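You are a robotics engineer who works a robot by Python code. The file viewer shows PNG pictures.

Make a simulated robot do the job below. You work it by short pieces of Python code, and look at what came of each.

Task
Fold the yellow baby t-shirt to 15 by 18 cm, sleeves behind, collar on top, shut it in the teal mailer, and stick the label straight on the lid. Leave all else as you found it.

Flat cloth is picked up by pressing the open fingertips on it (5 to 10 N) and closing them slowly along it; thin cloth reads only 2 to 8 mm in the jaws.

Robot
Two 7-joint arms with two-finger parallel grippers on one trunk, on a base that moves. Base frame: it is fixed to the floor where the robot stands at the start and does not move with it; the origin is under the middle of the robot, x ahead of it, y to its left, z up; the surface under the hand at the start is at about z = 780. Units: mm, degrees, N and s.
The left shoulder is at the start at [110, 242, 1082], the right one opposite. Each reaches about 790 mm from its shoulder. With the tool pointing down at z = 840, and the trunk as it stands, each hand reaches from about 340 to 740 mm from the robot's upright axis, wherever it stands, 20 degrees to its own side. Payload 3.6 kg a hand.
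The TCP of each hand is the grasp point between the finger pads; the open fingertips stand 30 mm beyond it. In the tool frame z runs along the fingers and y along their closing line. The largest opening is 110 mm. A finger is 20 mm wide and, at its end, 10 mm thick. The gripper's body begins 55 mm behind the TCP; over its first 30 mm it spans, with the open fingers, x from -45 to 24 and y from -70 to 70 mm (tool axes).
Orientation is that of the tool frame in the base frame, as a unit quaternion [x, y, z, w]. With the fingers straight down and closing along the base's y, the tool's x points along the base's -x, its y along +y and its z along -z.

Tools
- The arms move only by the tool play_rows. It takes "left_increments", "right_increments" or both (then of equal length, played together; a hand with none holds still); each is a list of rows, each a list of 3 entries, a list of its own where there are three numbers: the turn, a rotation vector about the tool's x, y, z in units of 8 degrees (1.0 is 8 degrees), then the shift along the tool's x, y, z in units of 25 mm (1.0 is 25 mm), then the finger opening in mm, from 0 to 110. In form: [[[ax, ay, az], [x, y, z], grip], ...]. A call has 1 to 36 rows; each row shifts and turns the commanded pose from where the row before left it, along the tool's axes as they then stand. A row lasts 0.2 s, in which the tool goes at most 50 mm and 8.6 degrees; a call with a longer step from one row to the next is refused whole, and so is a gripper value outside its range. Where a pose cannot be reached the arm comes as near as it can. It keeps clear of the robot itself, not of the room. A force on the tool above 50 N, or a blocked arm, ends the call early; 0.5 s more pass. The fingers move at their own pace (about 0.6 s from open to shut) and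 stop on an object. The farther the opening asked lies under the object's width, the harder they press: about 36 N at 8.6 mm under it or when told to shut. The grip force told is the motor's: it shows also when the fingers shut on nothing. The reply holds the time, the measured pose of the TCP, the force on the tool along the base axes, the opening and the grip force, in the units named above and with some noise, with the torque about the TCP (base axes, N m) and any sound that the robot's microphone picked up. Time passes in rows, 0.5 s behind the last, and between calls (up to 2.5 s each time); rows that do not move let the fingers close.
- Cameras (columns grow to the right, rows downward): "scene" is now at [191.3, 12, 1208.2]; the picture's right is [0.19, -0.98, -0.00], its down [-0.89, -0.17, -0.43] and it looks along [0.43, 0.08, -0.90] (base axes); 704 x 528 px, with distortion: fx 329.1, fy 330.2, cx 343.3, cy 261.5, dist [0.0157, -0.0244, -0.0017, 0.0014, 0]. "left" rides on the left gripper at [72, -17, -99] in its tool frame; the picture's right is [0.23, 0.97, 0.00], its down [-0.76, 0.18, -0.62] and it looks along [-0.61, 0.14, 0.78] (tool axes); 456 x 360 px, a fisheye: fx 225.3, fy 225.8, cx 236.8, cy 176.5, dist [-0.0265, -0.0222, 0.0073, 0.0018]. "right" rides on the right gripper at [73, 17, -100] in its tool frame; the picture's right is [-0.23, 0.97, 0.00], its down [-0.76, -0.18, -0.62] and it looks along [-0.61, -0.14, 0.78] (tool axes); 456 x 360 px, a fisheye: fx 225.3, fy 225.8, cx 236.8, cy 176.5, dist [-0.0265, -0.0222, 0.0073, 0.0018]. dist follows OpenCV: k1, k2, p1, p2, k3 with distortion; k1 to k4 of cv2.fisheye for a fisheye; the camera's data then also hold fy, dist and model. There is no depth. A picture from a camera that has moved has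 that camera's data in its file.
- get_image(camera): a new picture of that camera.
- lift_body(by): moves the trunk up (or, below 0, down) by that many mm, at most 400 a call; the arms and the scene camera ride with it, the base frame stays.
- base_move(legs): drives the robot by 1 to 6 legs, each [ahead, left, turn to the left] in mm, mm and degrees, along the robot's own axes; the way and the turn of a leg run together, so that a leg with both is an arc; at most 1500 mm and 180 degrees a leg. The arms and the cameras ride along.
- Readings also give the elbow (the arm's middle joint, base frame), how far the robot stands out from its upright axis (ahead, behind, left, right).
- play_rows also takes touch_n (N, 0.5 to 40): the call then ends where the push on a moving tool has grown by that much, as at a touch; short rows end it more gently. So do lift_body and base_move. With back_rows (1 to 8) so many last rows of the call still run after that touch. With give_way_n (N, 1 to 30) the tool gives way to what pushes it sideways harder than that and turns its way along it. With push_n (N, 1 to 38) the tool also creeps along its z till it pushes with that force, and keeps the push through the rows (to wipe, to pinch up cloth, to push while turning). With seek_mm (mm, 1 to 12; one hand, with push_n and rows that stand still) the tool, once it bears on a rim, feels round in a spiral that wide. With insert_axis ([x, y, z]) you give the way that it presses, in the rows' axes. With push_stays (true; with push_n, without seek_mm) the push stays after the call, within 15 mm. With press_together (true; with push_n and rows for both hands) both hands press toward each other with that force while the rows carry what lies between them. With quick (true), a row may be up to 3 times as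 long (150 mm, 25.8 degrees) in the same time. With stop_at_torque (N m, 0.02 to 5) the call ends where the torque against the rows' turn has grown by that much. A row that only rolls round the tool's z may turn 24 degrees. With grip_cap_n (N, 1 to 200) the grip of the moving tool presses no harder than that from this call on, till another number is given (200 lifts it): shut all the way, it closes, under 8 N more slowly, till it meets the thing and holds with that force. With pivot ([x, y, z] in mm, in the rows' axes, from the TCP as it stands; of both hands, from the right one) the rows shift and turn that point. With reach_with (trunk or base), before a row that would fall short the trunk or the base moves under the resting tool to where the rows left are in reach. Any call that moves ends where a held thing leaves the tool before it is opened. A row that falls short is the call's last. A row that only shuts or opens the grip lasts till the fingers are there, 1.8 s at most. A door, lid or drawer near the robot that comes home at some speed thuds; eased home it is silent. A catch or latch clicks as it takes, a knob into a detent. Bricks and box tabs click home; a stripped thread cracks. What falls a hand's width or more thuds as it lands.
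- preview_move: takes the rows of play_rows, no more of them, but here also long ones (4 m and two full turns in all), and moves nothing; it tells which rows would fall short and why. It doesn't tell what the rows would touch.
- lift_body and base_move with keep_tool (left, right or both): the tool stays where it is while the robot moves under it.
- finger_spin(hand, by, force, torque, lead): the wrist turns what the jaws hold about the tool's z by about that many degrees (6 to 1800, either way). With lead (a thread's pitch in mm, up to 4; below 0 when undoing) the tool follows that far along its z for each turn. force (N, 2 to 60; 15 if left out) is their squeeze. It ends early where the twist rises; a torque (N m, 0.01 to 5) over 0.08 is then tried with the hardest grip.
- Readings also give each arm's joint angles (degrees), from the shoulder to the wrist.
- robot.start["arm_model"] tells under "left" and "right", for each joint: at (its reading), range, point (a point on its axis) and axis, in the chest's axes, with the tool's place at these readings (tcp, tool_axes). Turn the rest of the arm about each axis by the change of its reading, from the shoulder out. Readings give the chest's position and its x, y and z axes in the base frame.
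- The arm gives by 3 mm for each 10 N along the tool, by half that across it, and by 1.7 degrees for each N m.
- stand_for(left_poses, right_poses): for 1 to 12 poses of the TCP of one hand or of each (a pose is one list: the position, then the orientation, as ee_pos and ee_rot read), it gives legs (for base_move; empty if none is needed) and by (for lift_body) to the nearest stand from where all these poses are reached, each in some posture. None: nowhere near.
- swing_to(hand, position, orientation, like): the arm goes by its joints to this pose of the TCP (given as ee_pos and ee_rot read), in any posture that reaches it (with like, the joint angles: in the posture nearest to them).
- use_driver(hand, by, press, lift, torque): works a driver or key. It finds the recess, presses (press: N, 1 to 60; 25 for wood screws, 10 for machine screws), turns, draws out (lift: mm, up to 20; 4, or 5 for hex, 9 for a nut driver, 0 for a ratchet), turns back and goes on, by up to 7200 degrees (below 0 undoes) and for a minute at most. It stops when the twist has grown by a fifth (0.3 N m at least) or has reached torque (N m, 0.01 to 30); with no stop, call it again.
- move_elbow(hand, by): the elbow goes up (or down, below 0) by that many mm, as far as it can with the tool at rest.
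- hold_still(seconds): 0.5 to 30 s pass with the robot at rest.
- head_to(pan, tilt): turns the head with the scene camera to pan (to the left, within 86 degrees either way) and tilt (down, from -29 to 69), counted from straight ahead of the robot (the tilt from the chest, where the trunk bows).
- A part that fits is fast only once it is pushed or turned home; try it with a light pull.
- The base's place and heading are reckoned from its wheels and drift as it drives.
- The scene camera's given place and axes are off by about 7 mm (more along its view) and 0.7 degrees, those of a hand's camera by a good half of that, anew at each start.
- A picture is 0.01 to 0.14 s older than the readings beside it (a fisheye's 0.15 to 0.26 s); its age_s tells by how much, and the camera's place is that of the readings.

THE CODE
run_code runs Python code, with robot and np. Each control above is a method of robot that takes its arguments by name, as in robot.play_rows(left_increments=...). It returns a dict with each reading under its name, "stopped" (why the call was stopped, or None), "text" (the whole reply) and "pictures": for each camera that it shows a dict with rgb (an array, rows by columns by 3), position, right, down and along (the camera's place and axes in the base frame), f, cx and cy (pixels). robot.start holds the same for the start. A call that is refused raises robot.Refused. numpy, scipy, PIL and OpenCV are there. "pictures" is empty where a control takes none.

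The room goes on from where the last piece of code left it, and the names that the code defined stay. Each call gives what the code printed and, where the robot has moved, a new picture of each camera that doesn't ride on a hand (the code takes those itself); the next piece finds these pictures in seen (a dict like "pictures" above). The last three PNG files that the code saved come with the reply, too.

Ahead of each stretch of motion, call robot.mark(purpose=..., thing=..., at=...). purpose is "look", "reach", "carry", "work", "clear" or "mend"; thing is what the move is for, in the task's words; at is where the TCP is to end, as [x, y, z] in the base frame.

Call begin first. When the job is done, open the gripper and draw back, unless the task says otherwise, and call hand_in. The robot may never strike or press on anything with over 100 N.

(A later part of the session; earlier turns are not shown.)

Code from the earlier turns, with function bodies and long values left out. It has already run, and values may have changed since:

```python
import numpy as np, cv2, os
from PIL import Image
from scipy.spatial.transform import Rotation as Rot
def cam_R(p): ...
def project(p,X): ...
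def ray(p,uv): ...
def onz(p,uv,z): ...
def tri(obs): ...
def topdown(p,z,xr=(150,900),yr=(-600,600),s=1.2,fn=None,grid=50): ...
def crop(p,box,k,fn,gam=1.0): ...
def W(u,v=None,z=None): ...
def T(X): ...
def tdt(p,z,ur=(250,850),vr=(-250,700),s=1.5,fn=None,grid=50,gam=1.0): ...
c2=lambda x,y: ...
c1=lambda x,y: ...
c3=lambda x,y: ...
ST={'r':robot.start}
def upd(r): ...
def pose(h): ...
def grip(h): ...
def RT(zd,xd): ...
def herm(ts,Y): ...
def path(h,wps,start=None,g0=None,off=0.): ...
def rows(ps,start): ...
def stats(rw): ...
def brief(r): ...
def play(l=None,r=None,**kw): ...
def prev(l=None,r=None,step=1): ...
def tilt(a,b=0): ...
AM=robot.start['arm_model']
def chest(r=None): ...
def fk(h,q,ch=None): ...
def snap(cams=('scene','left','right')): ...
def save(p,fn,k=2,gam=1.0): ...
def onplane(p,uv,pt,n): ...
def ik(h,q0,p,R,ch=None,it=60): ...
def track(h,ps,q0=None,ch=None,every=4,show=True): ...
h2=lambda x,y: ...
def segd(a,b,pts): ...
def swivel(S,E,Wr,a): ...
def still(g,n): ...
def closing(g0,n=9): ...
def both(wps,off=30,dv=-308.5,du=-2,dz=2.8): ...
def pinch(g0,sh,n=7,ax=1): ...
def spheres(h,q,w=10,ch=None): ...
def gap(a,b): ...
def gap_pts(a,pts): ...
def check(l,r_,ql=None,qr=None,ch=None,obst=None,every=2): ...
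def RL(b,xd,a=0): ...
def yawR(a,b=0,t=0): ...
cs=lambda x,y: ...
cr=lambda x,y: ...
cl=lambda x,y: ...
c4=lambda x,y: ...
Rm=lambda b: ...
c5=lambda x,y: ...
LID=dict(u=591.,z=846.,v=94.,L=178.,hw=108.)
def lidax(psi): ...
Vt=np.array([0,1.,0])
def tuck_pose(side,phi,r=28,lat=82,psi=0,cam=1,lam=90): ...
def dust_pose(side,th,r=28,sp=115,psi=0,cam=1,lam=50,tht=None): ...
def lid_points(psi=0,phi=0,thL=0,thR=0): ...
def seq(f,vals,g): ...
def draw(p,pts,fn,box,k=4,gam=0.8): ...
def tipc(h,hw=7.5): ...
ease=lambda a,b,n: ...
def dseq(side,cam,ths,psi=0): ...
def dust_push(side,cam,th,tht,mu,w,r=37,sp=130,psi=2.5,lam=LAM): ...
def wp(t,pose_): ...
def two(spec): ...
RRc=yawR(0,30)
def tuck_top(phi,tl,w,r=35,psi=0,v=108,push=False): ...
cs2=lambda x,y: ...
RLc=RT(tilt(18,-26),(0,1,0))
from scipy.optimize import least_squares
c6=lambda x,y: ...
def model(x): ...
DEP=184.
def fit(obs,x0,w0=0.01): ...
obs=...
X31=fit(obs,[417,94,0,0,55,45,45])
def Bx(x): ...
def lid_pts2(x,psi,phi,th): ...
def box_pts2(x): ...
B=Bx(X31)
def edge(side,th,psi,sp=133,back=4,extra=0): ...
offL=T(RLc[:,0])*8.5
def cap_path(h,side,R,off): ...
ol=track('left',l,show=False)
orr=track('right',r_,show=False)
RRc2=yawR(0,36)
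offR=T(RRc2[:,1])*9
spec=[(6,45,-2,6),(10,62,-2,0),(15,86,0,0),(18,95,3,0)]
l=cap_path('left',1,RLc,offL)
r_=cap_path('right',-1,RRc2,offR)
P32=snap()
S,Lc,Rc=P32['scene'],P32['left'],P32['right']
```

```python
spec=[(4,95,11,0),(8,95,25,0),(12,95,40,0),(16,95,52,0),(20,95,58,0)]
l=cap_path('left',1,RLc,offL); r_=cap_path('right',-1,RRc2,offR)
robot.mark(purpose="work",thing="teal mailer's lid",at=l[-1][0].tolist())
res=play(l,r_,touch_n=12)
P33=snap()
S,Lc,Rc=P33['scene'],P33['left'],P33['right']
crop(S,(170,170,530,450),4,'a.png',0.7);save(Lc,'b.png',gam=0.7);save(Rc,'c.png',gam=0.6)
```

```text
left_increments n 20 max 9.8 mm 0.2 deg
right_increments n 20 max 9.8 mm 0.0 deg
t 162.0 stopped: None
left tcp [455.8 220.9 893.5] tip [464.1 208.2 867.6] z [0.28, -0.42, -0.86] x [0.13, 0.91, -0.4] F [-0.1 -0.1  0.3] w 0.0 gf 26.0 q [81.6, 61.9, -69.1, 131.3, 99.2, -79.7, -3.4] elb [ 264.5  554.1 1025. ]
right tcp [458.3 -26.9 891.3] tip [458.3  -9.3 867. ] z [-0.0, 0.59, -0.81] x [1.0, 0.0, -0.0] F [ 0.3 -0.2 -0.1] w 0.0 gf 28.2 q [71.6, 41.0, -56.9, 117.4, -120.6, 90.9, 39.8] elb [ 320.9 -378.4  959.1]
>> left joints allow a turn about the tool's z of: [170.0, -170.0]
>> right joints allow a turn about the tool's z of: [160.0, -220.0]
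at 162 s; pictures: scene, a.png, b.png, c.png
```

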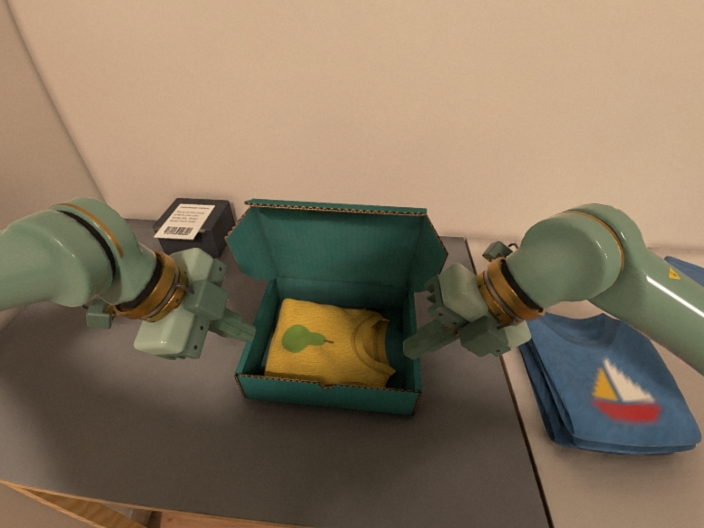

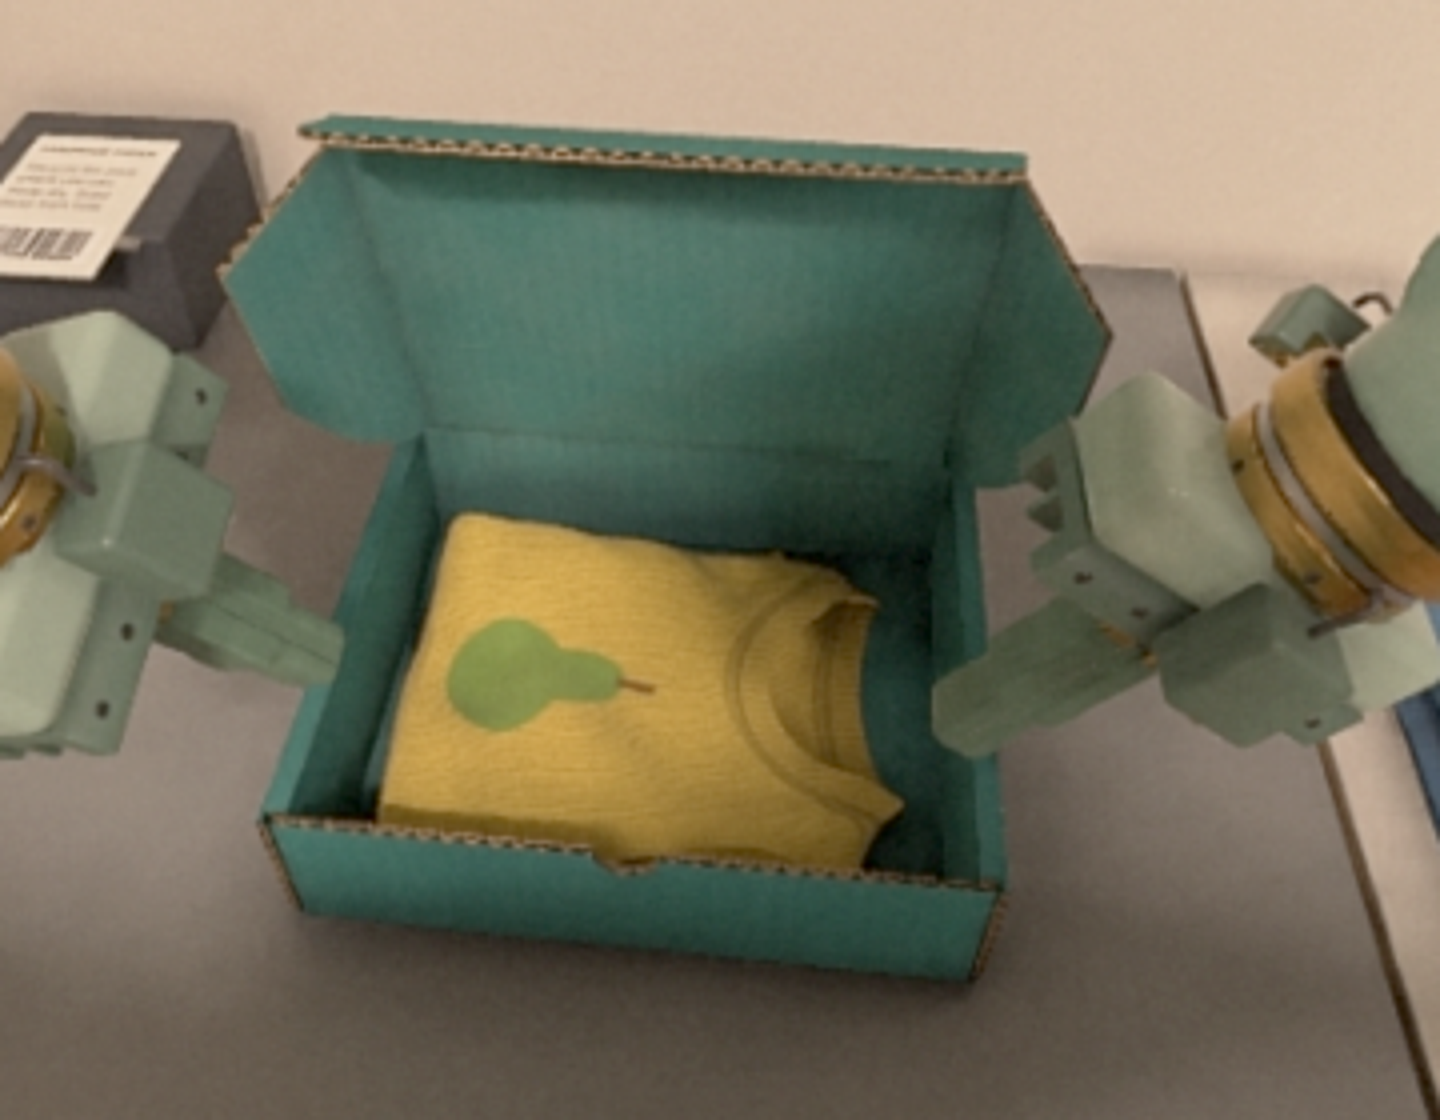

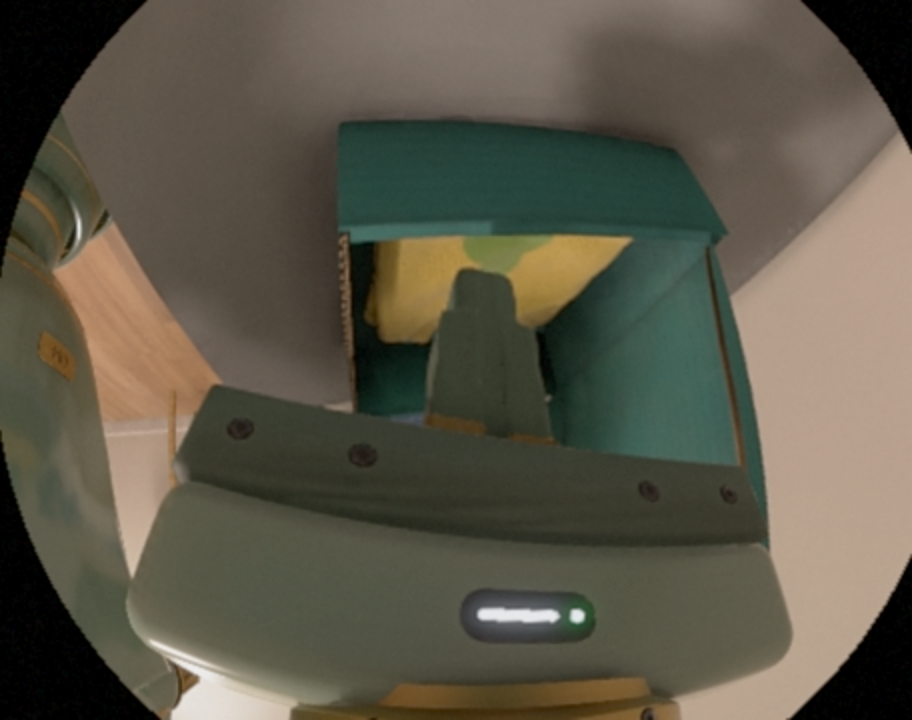

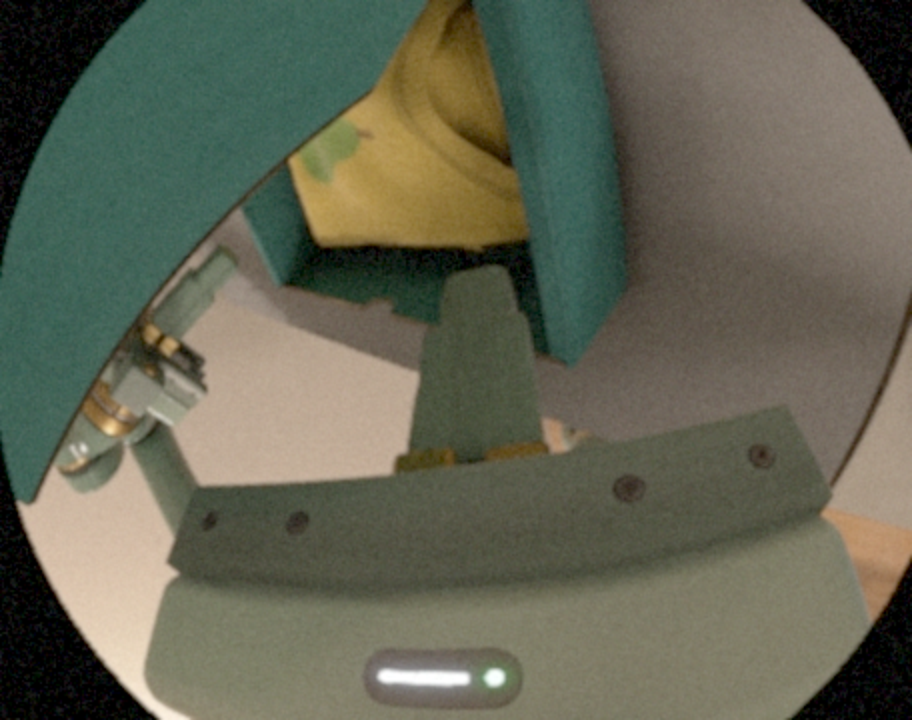

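```python
c7=lambda x,y:(170+x/4-0.5,170+y/4-0.5)
obs=[(S,'FBL',c7(303,912)),(S,'FBR',c7(972,982)),(S,'FTL',c7(259,818)),(S,'FTR',c7(1005,888)),(S,'CL',c7(328,116)),(S,'CR',c7(1025,157)),(S,'TL',c7(345,137)),(S,'TR',c7(975,178)),(S,'DL',c7(220,270)),(S,'DR',c7(1112,338)),(S,'BTR',c7(975,470))]
X33=fit(obs,[415,100,-1.4,17,50,45,45])
crop(P32['right'],(260,15,345,75),14,'c.png',0.5);crop(P32['left'],(215,25,290,85),14,'b.png',0.5)
a=np.hstack([P32['scene']['rgb'][262:305,255:300],P32['scene']['rgb'][268:311,385:430]]);b=np.hstack([S['rgb'][262:305,255:300],S['rgb'][268:311,385:430]])
im=Image.fromarray((255*(np.vstack([a,b])/255.)**0.6).astype(np.uint8));im.resize((im.width*13,im.height*13),Image.BICUBIC).save('a.png')
```

```text
fit uf,vc,yaw,psi,phi,thL,thR [413.7  98.2  -1.1  13.   51.2  53.2  57.3]
[[-0.9, -0.7], [1.5, 0.2], [-0.1, -0.7], [0.8, 1.1], [1.8, -0.2], [-0.4, -0.5], [-4.1, 0.4], [1.4, -0.1], [0.1, -0.1], [-0.2, -0.4], [0.5, -1.5]]
at 162 s; pictures: c.png, b.png, a.png
```

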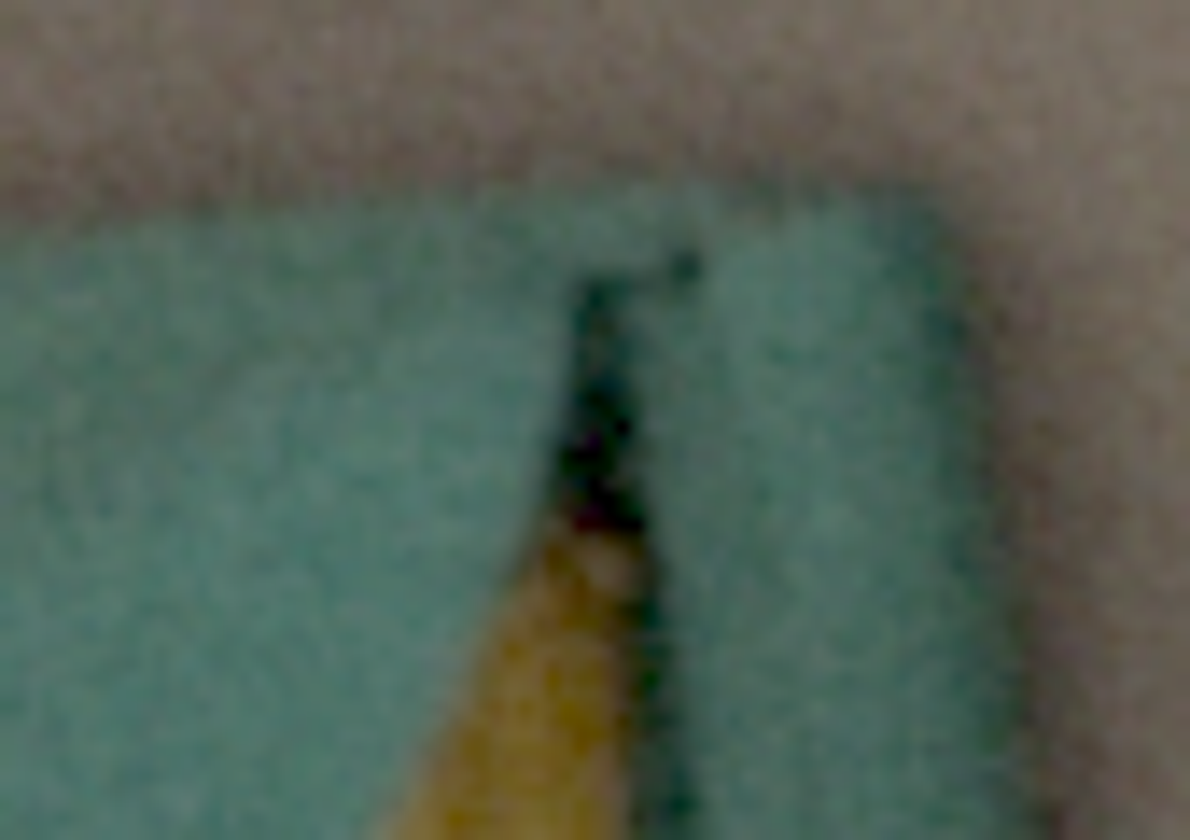

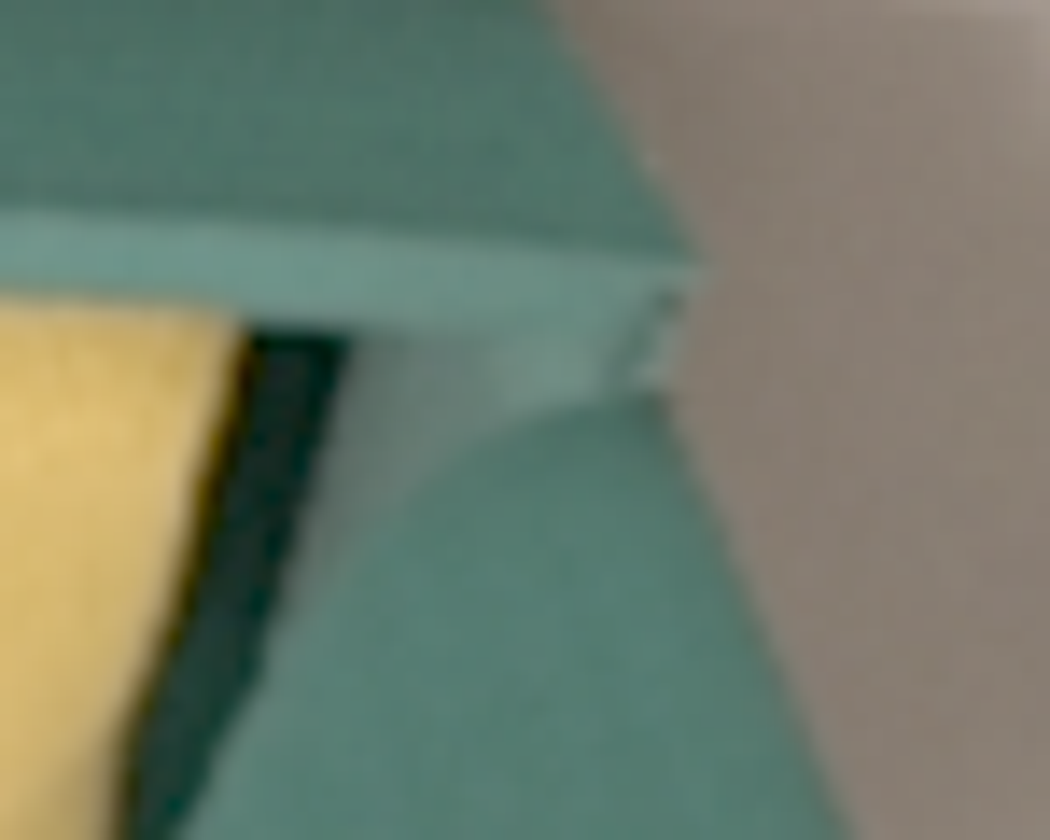

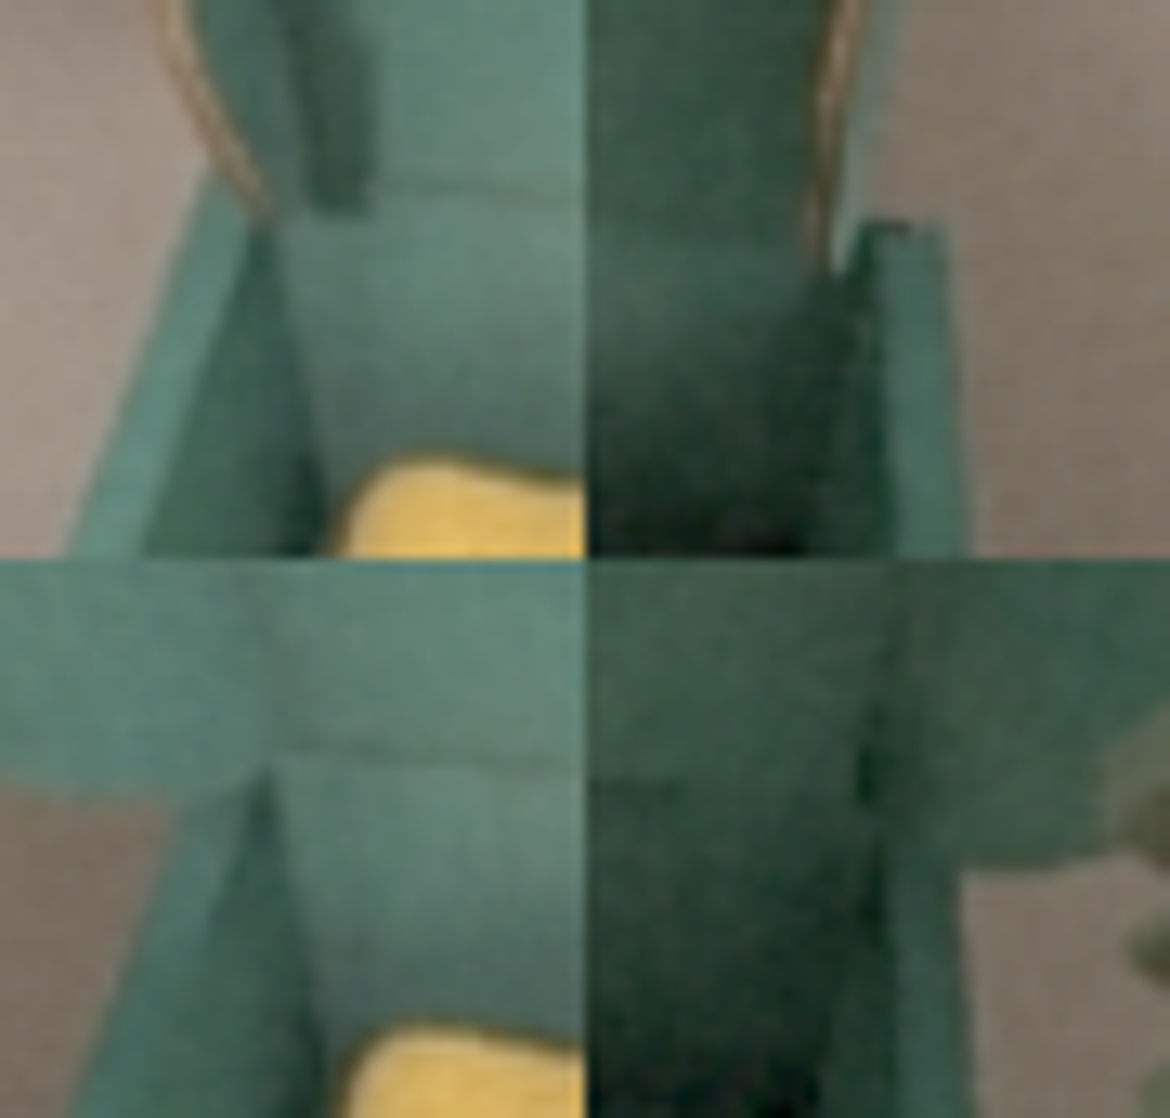

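```python
import inspect
S=snap()
save(S['scene'],'a.png',2); save(S['left'],'b.png',2); save(S['right'],'c.png',2)
print(ST['r']['text'])
print(AM['left']['range'],AM['right']['range'])
```

```text
time: 162.0
left_ee_pos: [502.1, 66.6, 893.5]
left_ee_rot: [0.801, 0.538, -0.085, 0.248]
left_wrist_force: [-0.1, -0.1, 0.3]
left_ft_torque: [0.02, 0.0, 0.01]
left_grip_width: 0.0
left_gripper_force: 26.0
left_joint angles: [81.6, 61.9, -69.1, 131.3, 99.2, -79.7, -3.4]
left_elbow: [425.1, 443.0, 1025.0]
right_ee_pos: [426.7, -169.5, 891.3]
right_ee_rot: [0.939, -0.151, 0.048, -0.305]
right_wrist_force: [0.2, -0.3, -0.1]
right_ft_torque: [0.04, 0.02, 0.02]
right_grip_width: 0.0
right_gripper_force: 28.2
right_joint angles: [71.6, 41.0, -56.9, 117.4, -120.6, 90.9, 39.8]
right_elbow: [185.9, -460.0, 959.1]
left joints allow a turn about the tool's z of: [170.0, -170.0]
right joints allow a turn about the tool's z of: [160.0, -220.0]
trunk travel left (down, up): [-199.0, 564.0]
robot x, y, heading: [10.5, 50.6, -18.3]
stands out: [570.0, 300.0, 570.0, 500.0]
chest position: [94.8, 21.3, 1086.9]
chest axes: [[0.9185, -0.3049, -0.2516], [0.315, 0.9491, -0.0001], [0.2389, -0.0792, 0.9678]]
head pan, tilt: [5.1, 42.0]
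[[-66.0, 170.0], [-23.0, 147.0], [-147.0, 147.0], [2.0, 144.0], [-164.0, 164.0], [-164.0, 164.0], [-172.0, 172.0]] [[-66.0, 170.0], [-23.0, 147.0], [-147.0, 147.0], [2.0, 144.0], [-164.0, 164.0], [-164.0, 164.0], [-172.0, 172.0]]
at 162 s; pictures: a.png, b.png, c.png
```

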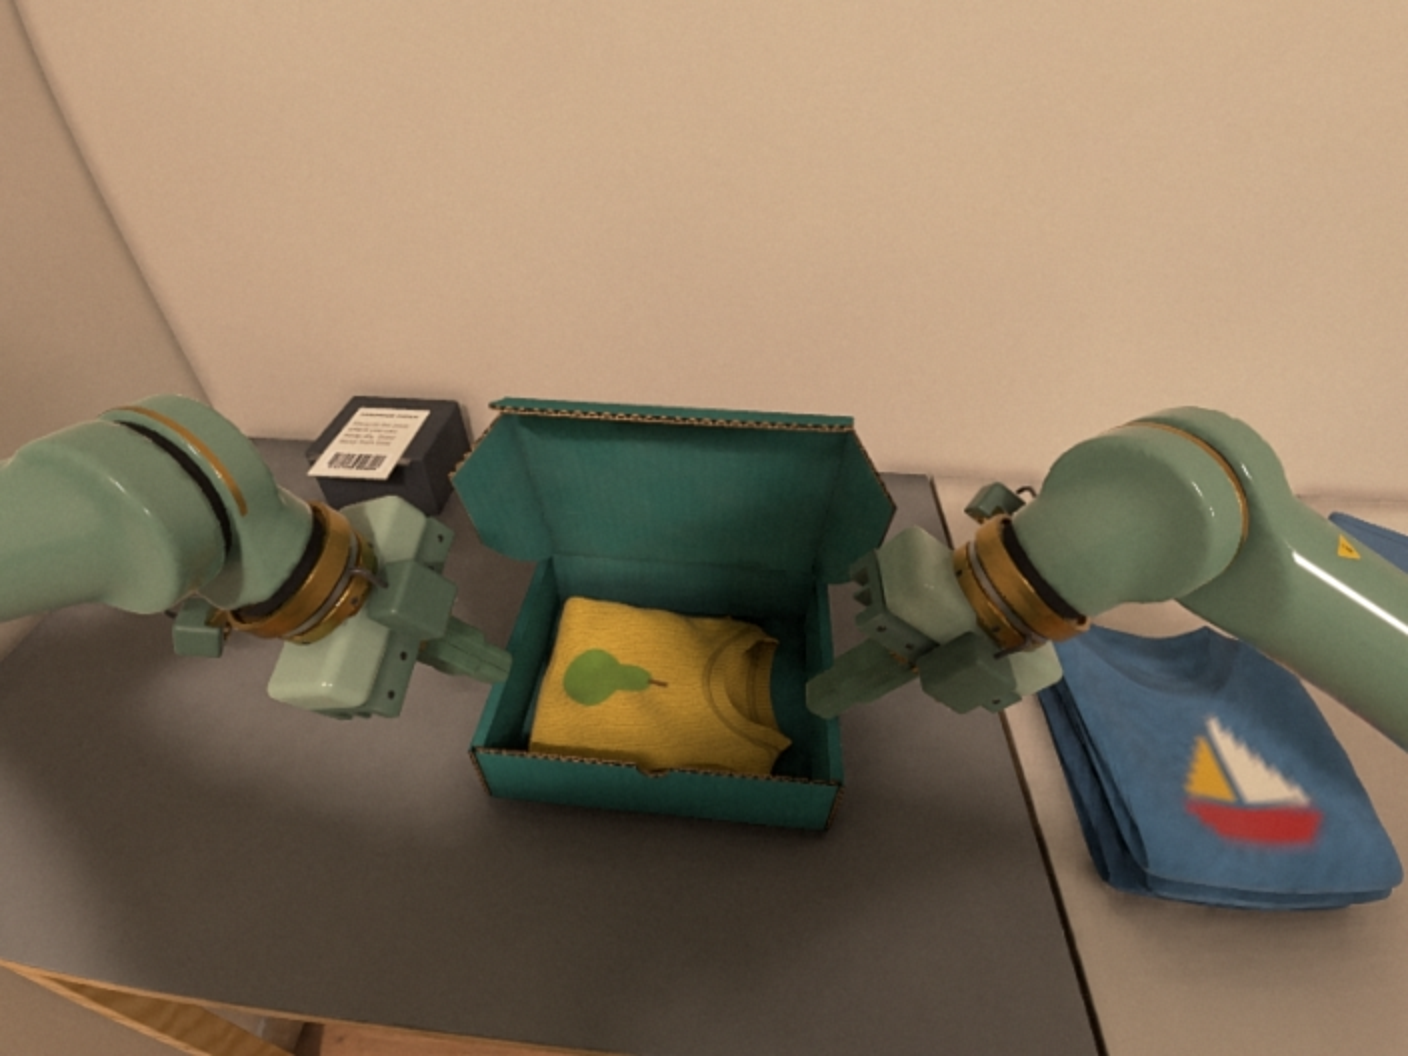

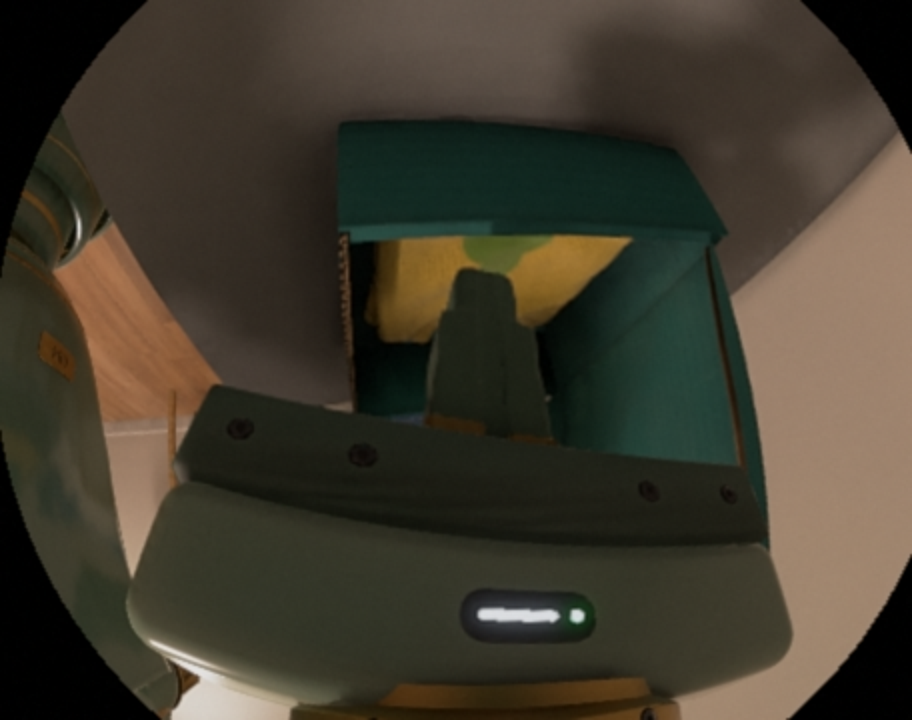

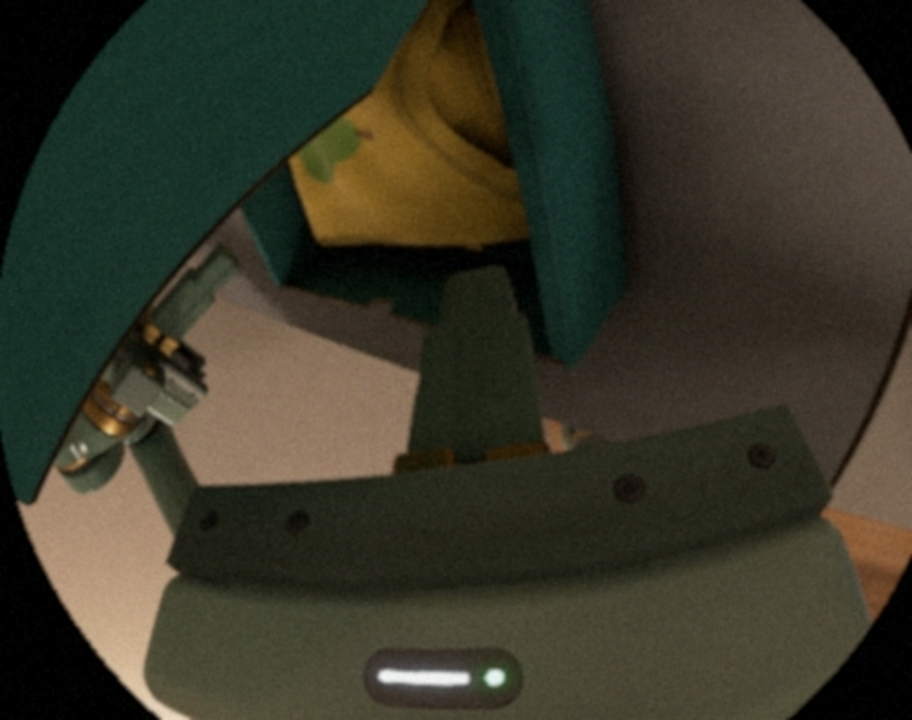

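```python
def fcorn(p,R,w,wx=10,ty=10,zs=(30,)):
    "corners of both fingertips, base frame: dict sign -> array"
    return {s:np.array([p+R@np.array([x,s*y,z]) for z in zs for x in(-wx,wx) for y in(w/2,w/2+ty)]) for s in(-1,1)}
def over(pic,pts,box,k,fn,gam=0.7,cols=None):
    a=(255*(pic['rgb']/255.)**gam).astype(np.uint8)
    im=Image.fromarray(a).crop(box); im=im.resize((im.width*k,im.height*k),Image.BICUBIC)
    from PIL import ImageDraw
    d=ImageDraw.Draw(im)
    for i,P in enumerate(pts):
        uv=project(pic,np.array(P)); x=(uv[0]+.5-box[0])*k; y=(uv[1]+.5-box[1])*k
        d.ellipse([x-2,y-2,x+2,y+2],fill=(cols[i] if cols else 'red'))
    im.save(fn)
pts=[]
for h in('left','right'):
    c=fcorn(*pose(h),0); pts+=list(c[1])+list(c[-1])
M=model(X33); pts+=[W(v) for v in M.values()]
over(S['scene'],pts,(180,180,330,420),6,'a.png'); over(S['scene'],pts,(360,180,510,420),6,'b.png')
print(X33)
```

```text
[413.7  98.2  -1.1  13.   51.2  53.2  57.3]
at 162 s; pictures: a.png, b.png
```

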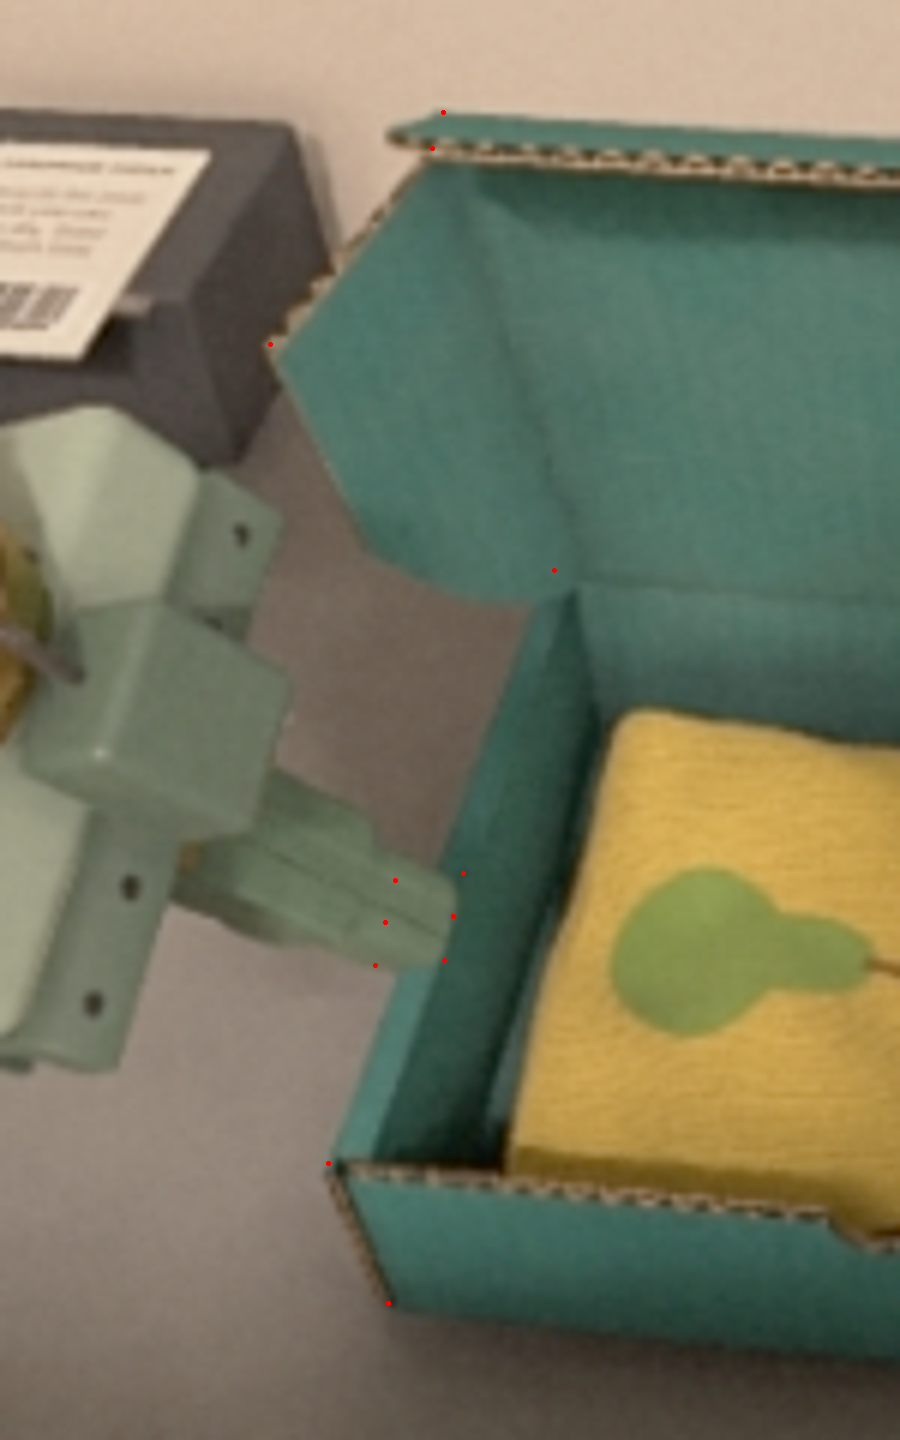

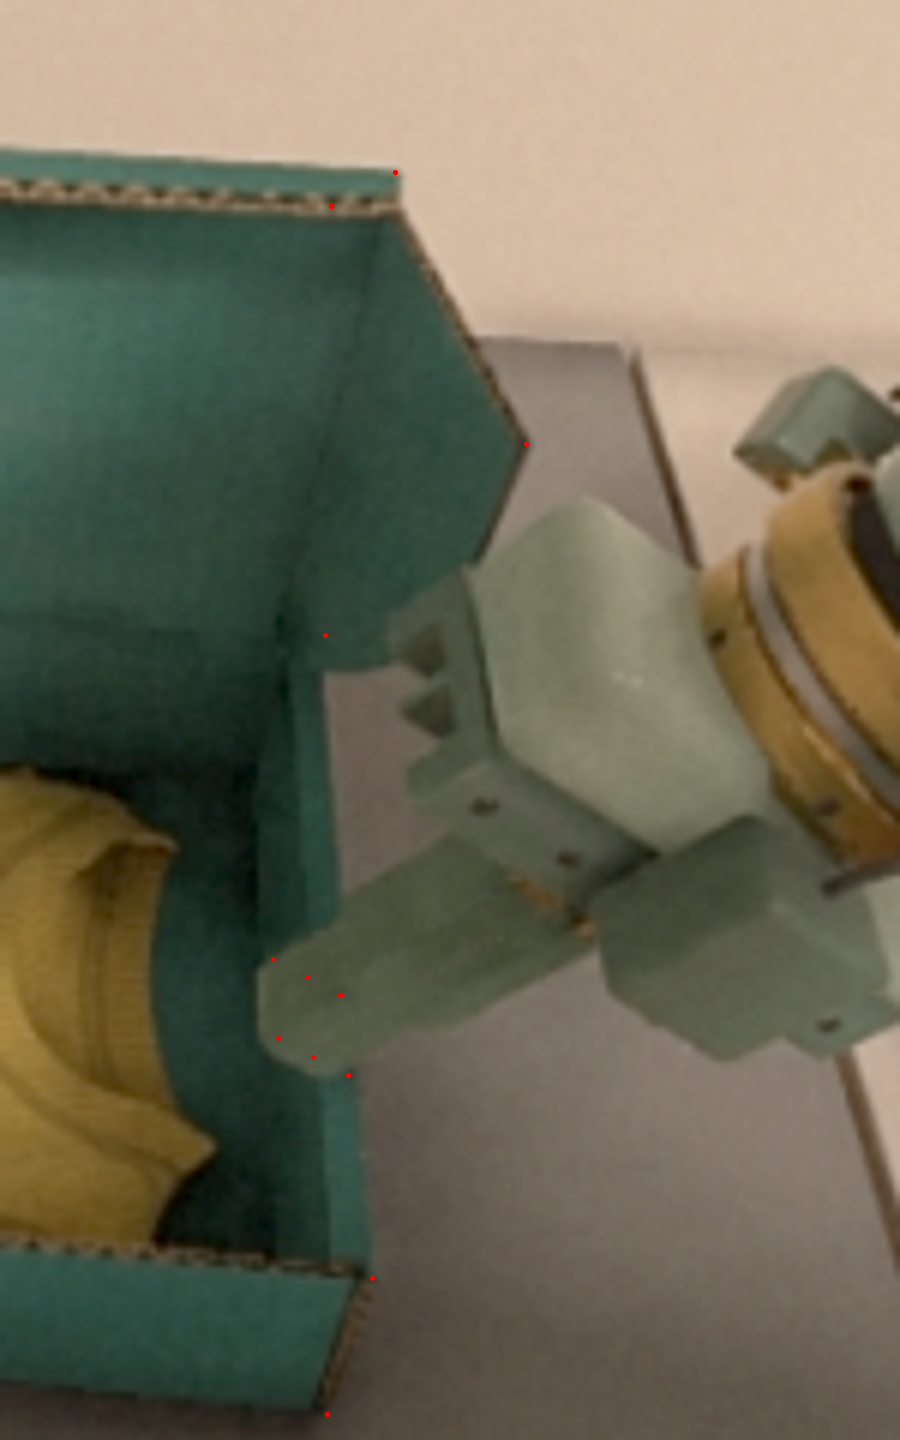

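```python
XB=np.array(X33); B=Bx(XB)
def Binv(x):
    a=np.radians(x[2]); Rz=np.array([[np.cos(a),-np.sin(a),0],[np.sin(a),np.cos(a),0],[0,0,1]])
    return lambda P: (np.atleast_2d(P)-[x[0],x[1],0])@Rz
def lidco(P,psi,x=None):
    "base points -> (s,n,lat) of the lid"
    Q=Binv(XB if x is None else x)(T(np.atleast_2d(P)))-[DEP,0,845.]; s,n=lidax(psi)
    return np.stack([Q@s,Q@n,Q[:,1]],1)
def Rcorner(side,g=45,b=20,a=0):
    y=np.radians(side*g+XB[2]); return RT(tilt(a,-side*b),(np.cos(y),np.sin(y),0))
def corner_pose(side,R,w,psi,latA,sA,nB=-3.,dv=-2.3):
    "tip point (table axes) such that finger A's inmost corner is at latA, sA and finger B just behind the lid"
    p0=W(B([DEP,0,845.]))
    c=fcorn(p0-30*R[:,2],R,w); L={k:lidco(v,psi) for k,v in c.items()}
    kA=max(L,key=lambda k:L[k][:,1].mean()); A=L[kA]; Bf=L[-kA]
    a=A[np.argmin(side*A[:,2])]; b=Bf[np.argmax(Bf[:,1])]
    d=np.array([sA-a[0],nB-b[1],side*latA-a[2]]); s,n=lidax(psi)
    tip=B(np.array([DEP,0,845.])+s*d[0]+n*d[1]+Vt*d[2])+[0,dv,0]
    return tip,a+d,b+d
for g,b,w in[(45,20,50),(50,20,55),(50,25,55)]:
    print(g,b,w)
    for side,h in((1,'left'),(-1,'right')):
        R=Rcorner(side,g,b); q=ST['r'][h+'_joint angles']
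        for psi,lat,sA in[(13,140,125),(13,102,125),(40,102,118),(62,102,110)]:
            tip,a_,b_=corner_pose(side,R,w,psi,lat,sA)
            q,e,pts=ik(h,q,W(tip)-30*R[:,2],R,it=200)
            sp=spheres(h,q,w)
            print(h,psi,np.round(tip),'A',np.round(a_),'B',np.round(b_),np.round(q).astype(int).tolist(),'e %.0f'%e,'vmax %.0f'%(T(sp[:,:3])[:,1]+sp[:,3]).max())
```

```text
45 20 50
left 13 [564. 222. 963.] A [125.  33. 140.] B [130.  -3. 106.] [102, 41, -69, 89, 139, -115, -50] e 0 vmax 532
left 13 [563. 184. 963.] A [125.  33. 102.] B [130.  -3.  68.] [102, 37, -70, 89, 137, -113, -47] e 0 vmax 511
left 40 [524. 185. 919.] A [118.  31. 102.] B [106.  -3.  68.] [96, 42, -70, 101, 131, -107, -45] e 0 vmax 536
left 62 [515. 185. 879.] A [110.  24. 102.] B [86. -3. 68.] [90, 43, -70, 104, 124, -103, -47] e 0 vmax 542
right 13 [559. -36. 963.] A [ 125.   33. -140.] B [ 129.   -3. -106.] [98, 29, -64, 88, -126, 118, 64] e 0 vmax -8
right 13 [560.   2. 963.] A [ 125.   33. -102.] B [129.  -3. -68.] [98, 23, -64, 85, -128, 117, 67] e 0 vmax 30
right 40 [521.   3. 919.] A [ 118.   31. -102.] B [105.  -3. -68.] [91, 27, -63, 98, -130, 114, 75] e 0 vmax 31
right 62 [512.   3. 879.] A [ 110.   24. -102.] B [ 85.  -3. -68.] [85, 28, -64, 101, -132, 110, 77] e 0 vmax 31
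50 20 55
left 13 [560. 223. 962.] A [125.  40. 140.] B [128.  -3. 106.] [102, 42, -70, 90, 139, -114, -45] e 0 vmax 535
left 13 [560. 185. 962.] A [125.  40. 102.] B [128.  -3.  68.] [102, 37, -71, 90, 137, -112, -42] e 0 vmax 514
left 40 [523. 186. 916.] A [118.  37. 102.] B [101.  -3.  68.] [95, 43, -70, 102, 130, -106, -40] e 0 vmax 538
left 62 [517. 186. 876.] A [110.  28. 102.] B [80. -3. 68.] [90, 43, -70, 104, 124, -102, -43] e 0 vmax 542
right 13 [555. -37. 961.] A [ 125.   40. -140.] B [ 128.   -3. -106.] [97, 29, -63, 89, -127, 119, 69] e 0 vmax -9
right 13 [556.   1. 961.] A [ 125.   40. -102.] B [128.  -3. -68.] [97, 23, -63, 87, -128, 118, 72] e 0 vmax 29
right 40 [519.   2. 916.] A [ 118.   36. -102.] B [101.  -3. -68.] [90, 27, -63, 99, -131, 114, 80] e 0 vmax 30
right 62 [513.   2. 876.] A [ 110.   27. -102.] B [ 79.  -3. -68.] [84, 28, -63, 101, -133, 111, 81] e 0 vmax 30
50 25 55
left 13 [560. 223. 963.] A [125.  40. 140.] B [132.  -3. 106.] [99, 44, -67, 90, 139, -110, -50] e 0 vmax 544
left 13 [559. 185. 963.] A [125.  40. 102.] B [132.  -3.  68.] [100, 39, -68, 90, 137, -108, -47] e 0 vmax 524
left 40 [521. 186. 916.] A [118.  38. 102.] B [104.  -3.  68.] [93, 45, -68, 103, 130, -101, -46] e 0 vmax 548
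left 62 [515. 186. 875.] A [110.  30. 102.] B [82. -3. 68.] [87, 46, -68, 105, 124, -97, -48] e 0 vmax 552
right 13 [555. -37. 962.] A [ 125.   40. -140.] B [ 131.   -3. -106.] [94, 31, -59, 90, -124, 115, 69] e 0 vmax -10
right 13 [556.   1. 962.] A [ 125.   40. -102.] B [131.  -3. -68.] [94, 25, -60, 88, -126, 114, 72] e 0 vmax 28
right 40 [518.   2. 916.] A [ 118.   38. -102.] B [104.  -3. -68.] [86, 29, -59, 100, -128, 110, 79] e 0 vmax 29
right 62 [512.   2. 875.] A [ 110.   30. -102.] B [ 82.  -3. -68.] [81, 30, -60, 102, -131, 106, 80] e 0 vmax 29
at 162 s; pictures: none, as the robot has not moved
```

```python
WC=50
RLk,RRk=Rcorner(1),Rcorner(-1)
def slerp(R0,R1,t): return Rot.from_rotvec(t*Rot.from_matrix(R1@R0.T).as_rotvec()).as_matrix()@R0
def way_in(side,h,R):
    p0,R0=pose(h); t0=T(p0+30*R0[:,2])
    cp=lambda lat,s=125,nB=-3.: corner_pose(side,R,WC,13,lat,s,nB)[0]
    e=cp(140)
    return path(h,[(3,t0+[14,side*46,30],slerp(R0,R,0.25),15),(7,cp(178,115)+[-22,0,0],slerp(R0,R,0.85),45),(9,cp(158,123,-5),R,WC),(11,cp(134,125,-4),R,WC),(16,cp(102),R,WC)],off=30)
l=way_in(1,'left',RLk); r_=way_in(-1,'right',RRk)
print(stats(rows(l,pose('left'))),stats(rows(r_,pose('right'))))
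ob=np.vstack([lid_pts2(XB,13,51,55),box_pts2(XB)])
check(l,r_,obst=ob,every=1)
pr=prev(l,r_)
```

```text
n 16 max 26.5 mm 7.5 deg n 16 max 25.7 mm 8.0 deg
1 err 0 0 arms 221 obst 24 22 vmax 614 qL [82, 63, -68, 130, 103, -80, -8] qR [72, 42, -56, 117, -120, 92, 40]
2 err 0 0 arms 260 obst 38 32 vmax 621 qL [84, 66, -67, 127, 110, -82, -18] qR [74, 45, -55, 117, -119, 95, 42]
3 err 0 0 arms 285 obst 44 36 vmax 622 qL [86, 66, -66, 124, 116, -85, -25] qR [76, 46, -54, 116, -118, 98, 45]
4 err 0 0 arms 288 obst 29 32 vmax 614 qL [89, 63, -66, 118, 122, -91, -31] qR [80, 45, -55, 114, -119, 102, 49]
5 err 0 0 arms 289 obst 12 11 vmax 601 qL [92, 59, -66, 111, 129, -98, -37] qR [85, 43, -56, 109, -121, 107, 53]
6 err 0 0 arms 287 obst 16 11 vmax 585 qL [96, 54, -66, 103, 134, -106, -43] qR [90, 40, -58, 103, -122, 112, 56]
7 err 0 0 arms 283 obst 25 24 vmax 570 qL [98, 50, -67, 96, 137, -111, -48] qR [93, 37, -60, 97, -123, 115, 58]
8 err 0 0 arms 267 obst 26 28 vmax 553 qL [100, 46, -68, 91, 139, -115, -51] qR [96, 34, -62, 92, -125, 118, 60]
9 err 0 0 arms 238 obst 20 22 vmax 540 qL [101, 43, -68, 88, 139, -116, -52] qR [97, 31, -63, 88, -126, 118, 62]
10 err 0 0 arms 213 obst 11 13 vmax 534 qL [101, 41, -69, 88, 139, -116, -51] qR [98, 29, -63, 88, -126, 118, 63]
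11 err 0 0 arms 190 obst 8 8 vmax 528 qL [101, 40, -69, 88, 138, -115, -50] qR [98, 27, -63, 87, -127, 118, 64]
12 err 0 0 arms 172 obst -0 4 vmax 524 qL [101, 39, -69, 89, 138, -115, -49] qR [98, 26, -64, 87, -127, 118, 65]
13 err 0 0 arms 155 obst -7 -3 vmax 519 qL [102, 38, -69, 89, 138, -114, -48] qR [98, 25, -64, 86, -127, 118, 66]
14 err 0 0 arms 140 obst -6 -10 vmax 515 qL [102, 37, -69, 89, 137, -114, -48] qR [98, 24, -64, 86, -127, 117, 66]
15 err 0 0 arms 130 obst -9 -5 vmax 512 qL [102, 37, -70, 89, 137, -114, -47] qR [98, 23, -64, 85, -128, 117, 67]
16 err 0 0 arms 126 obst -9 -6 vmax 511 qL [102, 36, -70, 89, 137, -113, -47] qR [98, 23, -64, 85, -128, 117, 67]
every row is in reach
at 162 s; pictures: scene
```

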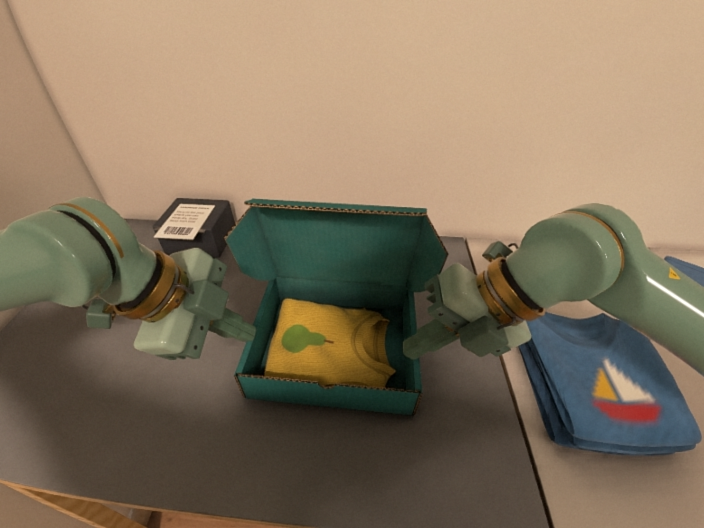

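```python
def way_in(side,h,R):
    p0,R0=pose(h); t0=T(p0+30*R0[:,2])
    cp=lambda lat,s=125,nB=-3.: corner_pose(side,R,WC,13,lat,s,nB)[0]
    return path(h,[(3,t0+[12,side*52,28],slerp(R0,R,0.25),15),(7,cp(184,115)+[-22,0,0],slerp(R0,R,0.85),45),(9,cp(160,123,-5),R,WC),(11,cp(134,125,-4),R,WC),(16,cp(102),R,WC)],off=30)
l=way_in(1,'left',RLk); r_=way_in(-1,'right',RRk)
print(stats(rows(l,pose('left'))),stats(rows(r_,pose('right'))))
ql,qr=check(l[:11],r_[:11],obst=ob,every=1)
ob2=np.vstack([lid_pts2(XB,13,51,97),box_pts2(XB)])
check(l[11:],r_[11:],ql,qr,obst=ob2,every=5)
for h,ps,q in(('left',l,ql),('right',r_,qr)):
    q,e,_=ik(h,q,ps[-1][0],ps[-1][1]); sp=spheres(h,q,WC)[:-8]; print(h,'body gap',gap_pts(sp,ob2))
pr=robot.preview_move(left_increments=rows(l,pose('left')),right_increments=rows(r_,pose('right')))
if 'every row' in pr['text']:
    robot.mark(purpose='mend',thing='dust flaps of the teal mailer',at=l[-1][0].tolist())
    res=play(l=l,r=r_)
    S=snap(); crop(S['scene'],(180,150,520,430),4,'a.png',0.7); save(S['left'],'b.png',2,0.7); save(S['right'],'c.png',2,0.7)
```

```text
n 16 max 27.7 mm 7.5 deg n 16 max 26.9 mm 8.0 deg
1 err 0 0 arms 224 obst 24 22 vmax 615 qL [82, 64, -68, 130, 103, -80, -9] qR [72, 43, -56, 117, -120, 92, 40]
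2 err 0 0 arms 269 obst 42 35 vmax 624 qL [83, 67, -67, 127, 110, -81, -19] qR [73, 45, -55, 118, -118, 95, 42]
3 err 0 0 arms 297 obst 49 41 vmax 625 qL [85, 67, -66, 124, 117, -85, -26] qR [76, 47, -54, 117, -118, 98, 45]
4 err 0 0 arms 301 obst 34 36 vmax 618 qL [88, 65, -66, 119, 122, -91, -32] qR [79, 46, -55, 114, -119, 102, 49]
5 err 0 0 arms 301 obst 19 17 vmax 604 qL [92, 60, -66, 111, 129, -98, -38] qR [84, 44, -56, 109, -120, 107, 53]
6 err 0 0 arms 300 obst 21 16 vmax 588 qL [95, 55, -66, 103, 134, -106, -44] qR [90, 41, -58, 103, -122, 112, 56]
7 err 0 0 arms 295 obst 30 29 vmax 572 qL [98, 51, -67, 96, 138, -111, -49] qR [93, 38, -60, 97, -123, 116, 57]
8 err 0 0 arms 276 obst 29 31 vmax 555 qL [100, 47, -68, 91, 139, -115, -52] qR [96, 35, -62, 92, -125, 118, 60]
9 err 0 0 arms 242 obst 21 24 vmax 540 qL [101, 43, -68, 88, 140, -116, -52] qR [97, 31, -63, 88, -126, 118, 61]
10 err 0 0 arms 214 obst 12 13 vmax 534 qL [101, 42, -69, 88, 139, -116, -51] qR [98, 29, -63, 88, -126, 118, 63]
11 err 0 0 arms 190 obst 8 8 vmax 528 qL [101, 40, -69, 88, 138, -115, -50] qR [98, 27, -63, 87, -127, 118, 64]
5 err 0 0 arms 126 obst 3 7 vmax 511 qL [102, 36, -70, 89, 137, -113, -47] qR [98, 23, -64, 85, -128, 117, 67]
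left body gap 21.78302808137814
right body gap 24.398968967414724
left_increments n 16 max 27.7 mm 7.5 deg
right_increments n 16 max 26.9 mm 8.0 deg
t 165.7 stopped: None
left tcp [563.2 198.1 991.8] tip [563.2 188.1 963.5] z [0.0, -0.33, -0.94] x [0.74, 0.64, -0.22] F [-0.   7.7 -0.3] w 51.3 gf 2.4 q [101.6, 36.7, -69.2, 88.9, 136.9, -114.6, -46.2] elb [ 368.5  455.9 1078.9]
right tcp [560.6 -10.9 990.7] tip [560.4  -0.7 962.5] z [-0.01, 0.34, -0.94] x [0.72, -0.65, -0.24] F [-0.3 -7.1 -0.1] w 50.6 gf 2.3 q [98.8, 23.2, -64.8, 85.0, -126.4, 116.8, 66.4] elb [ 398.3 -290.7 1065.1]
>> left joints allow a turn about the tool's z of: [160.0, -250.0]
>> right joints allow a turn about the tool's z of: [120.0, -240.0]
at 166 s; pictures: scene, a.png, b.png, c.png
```

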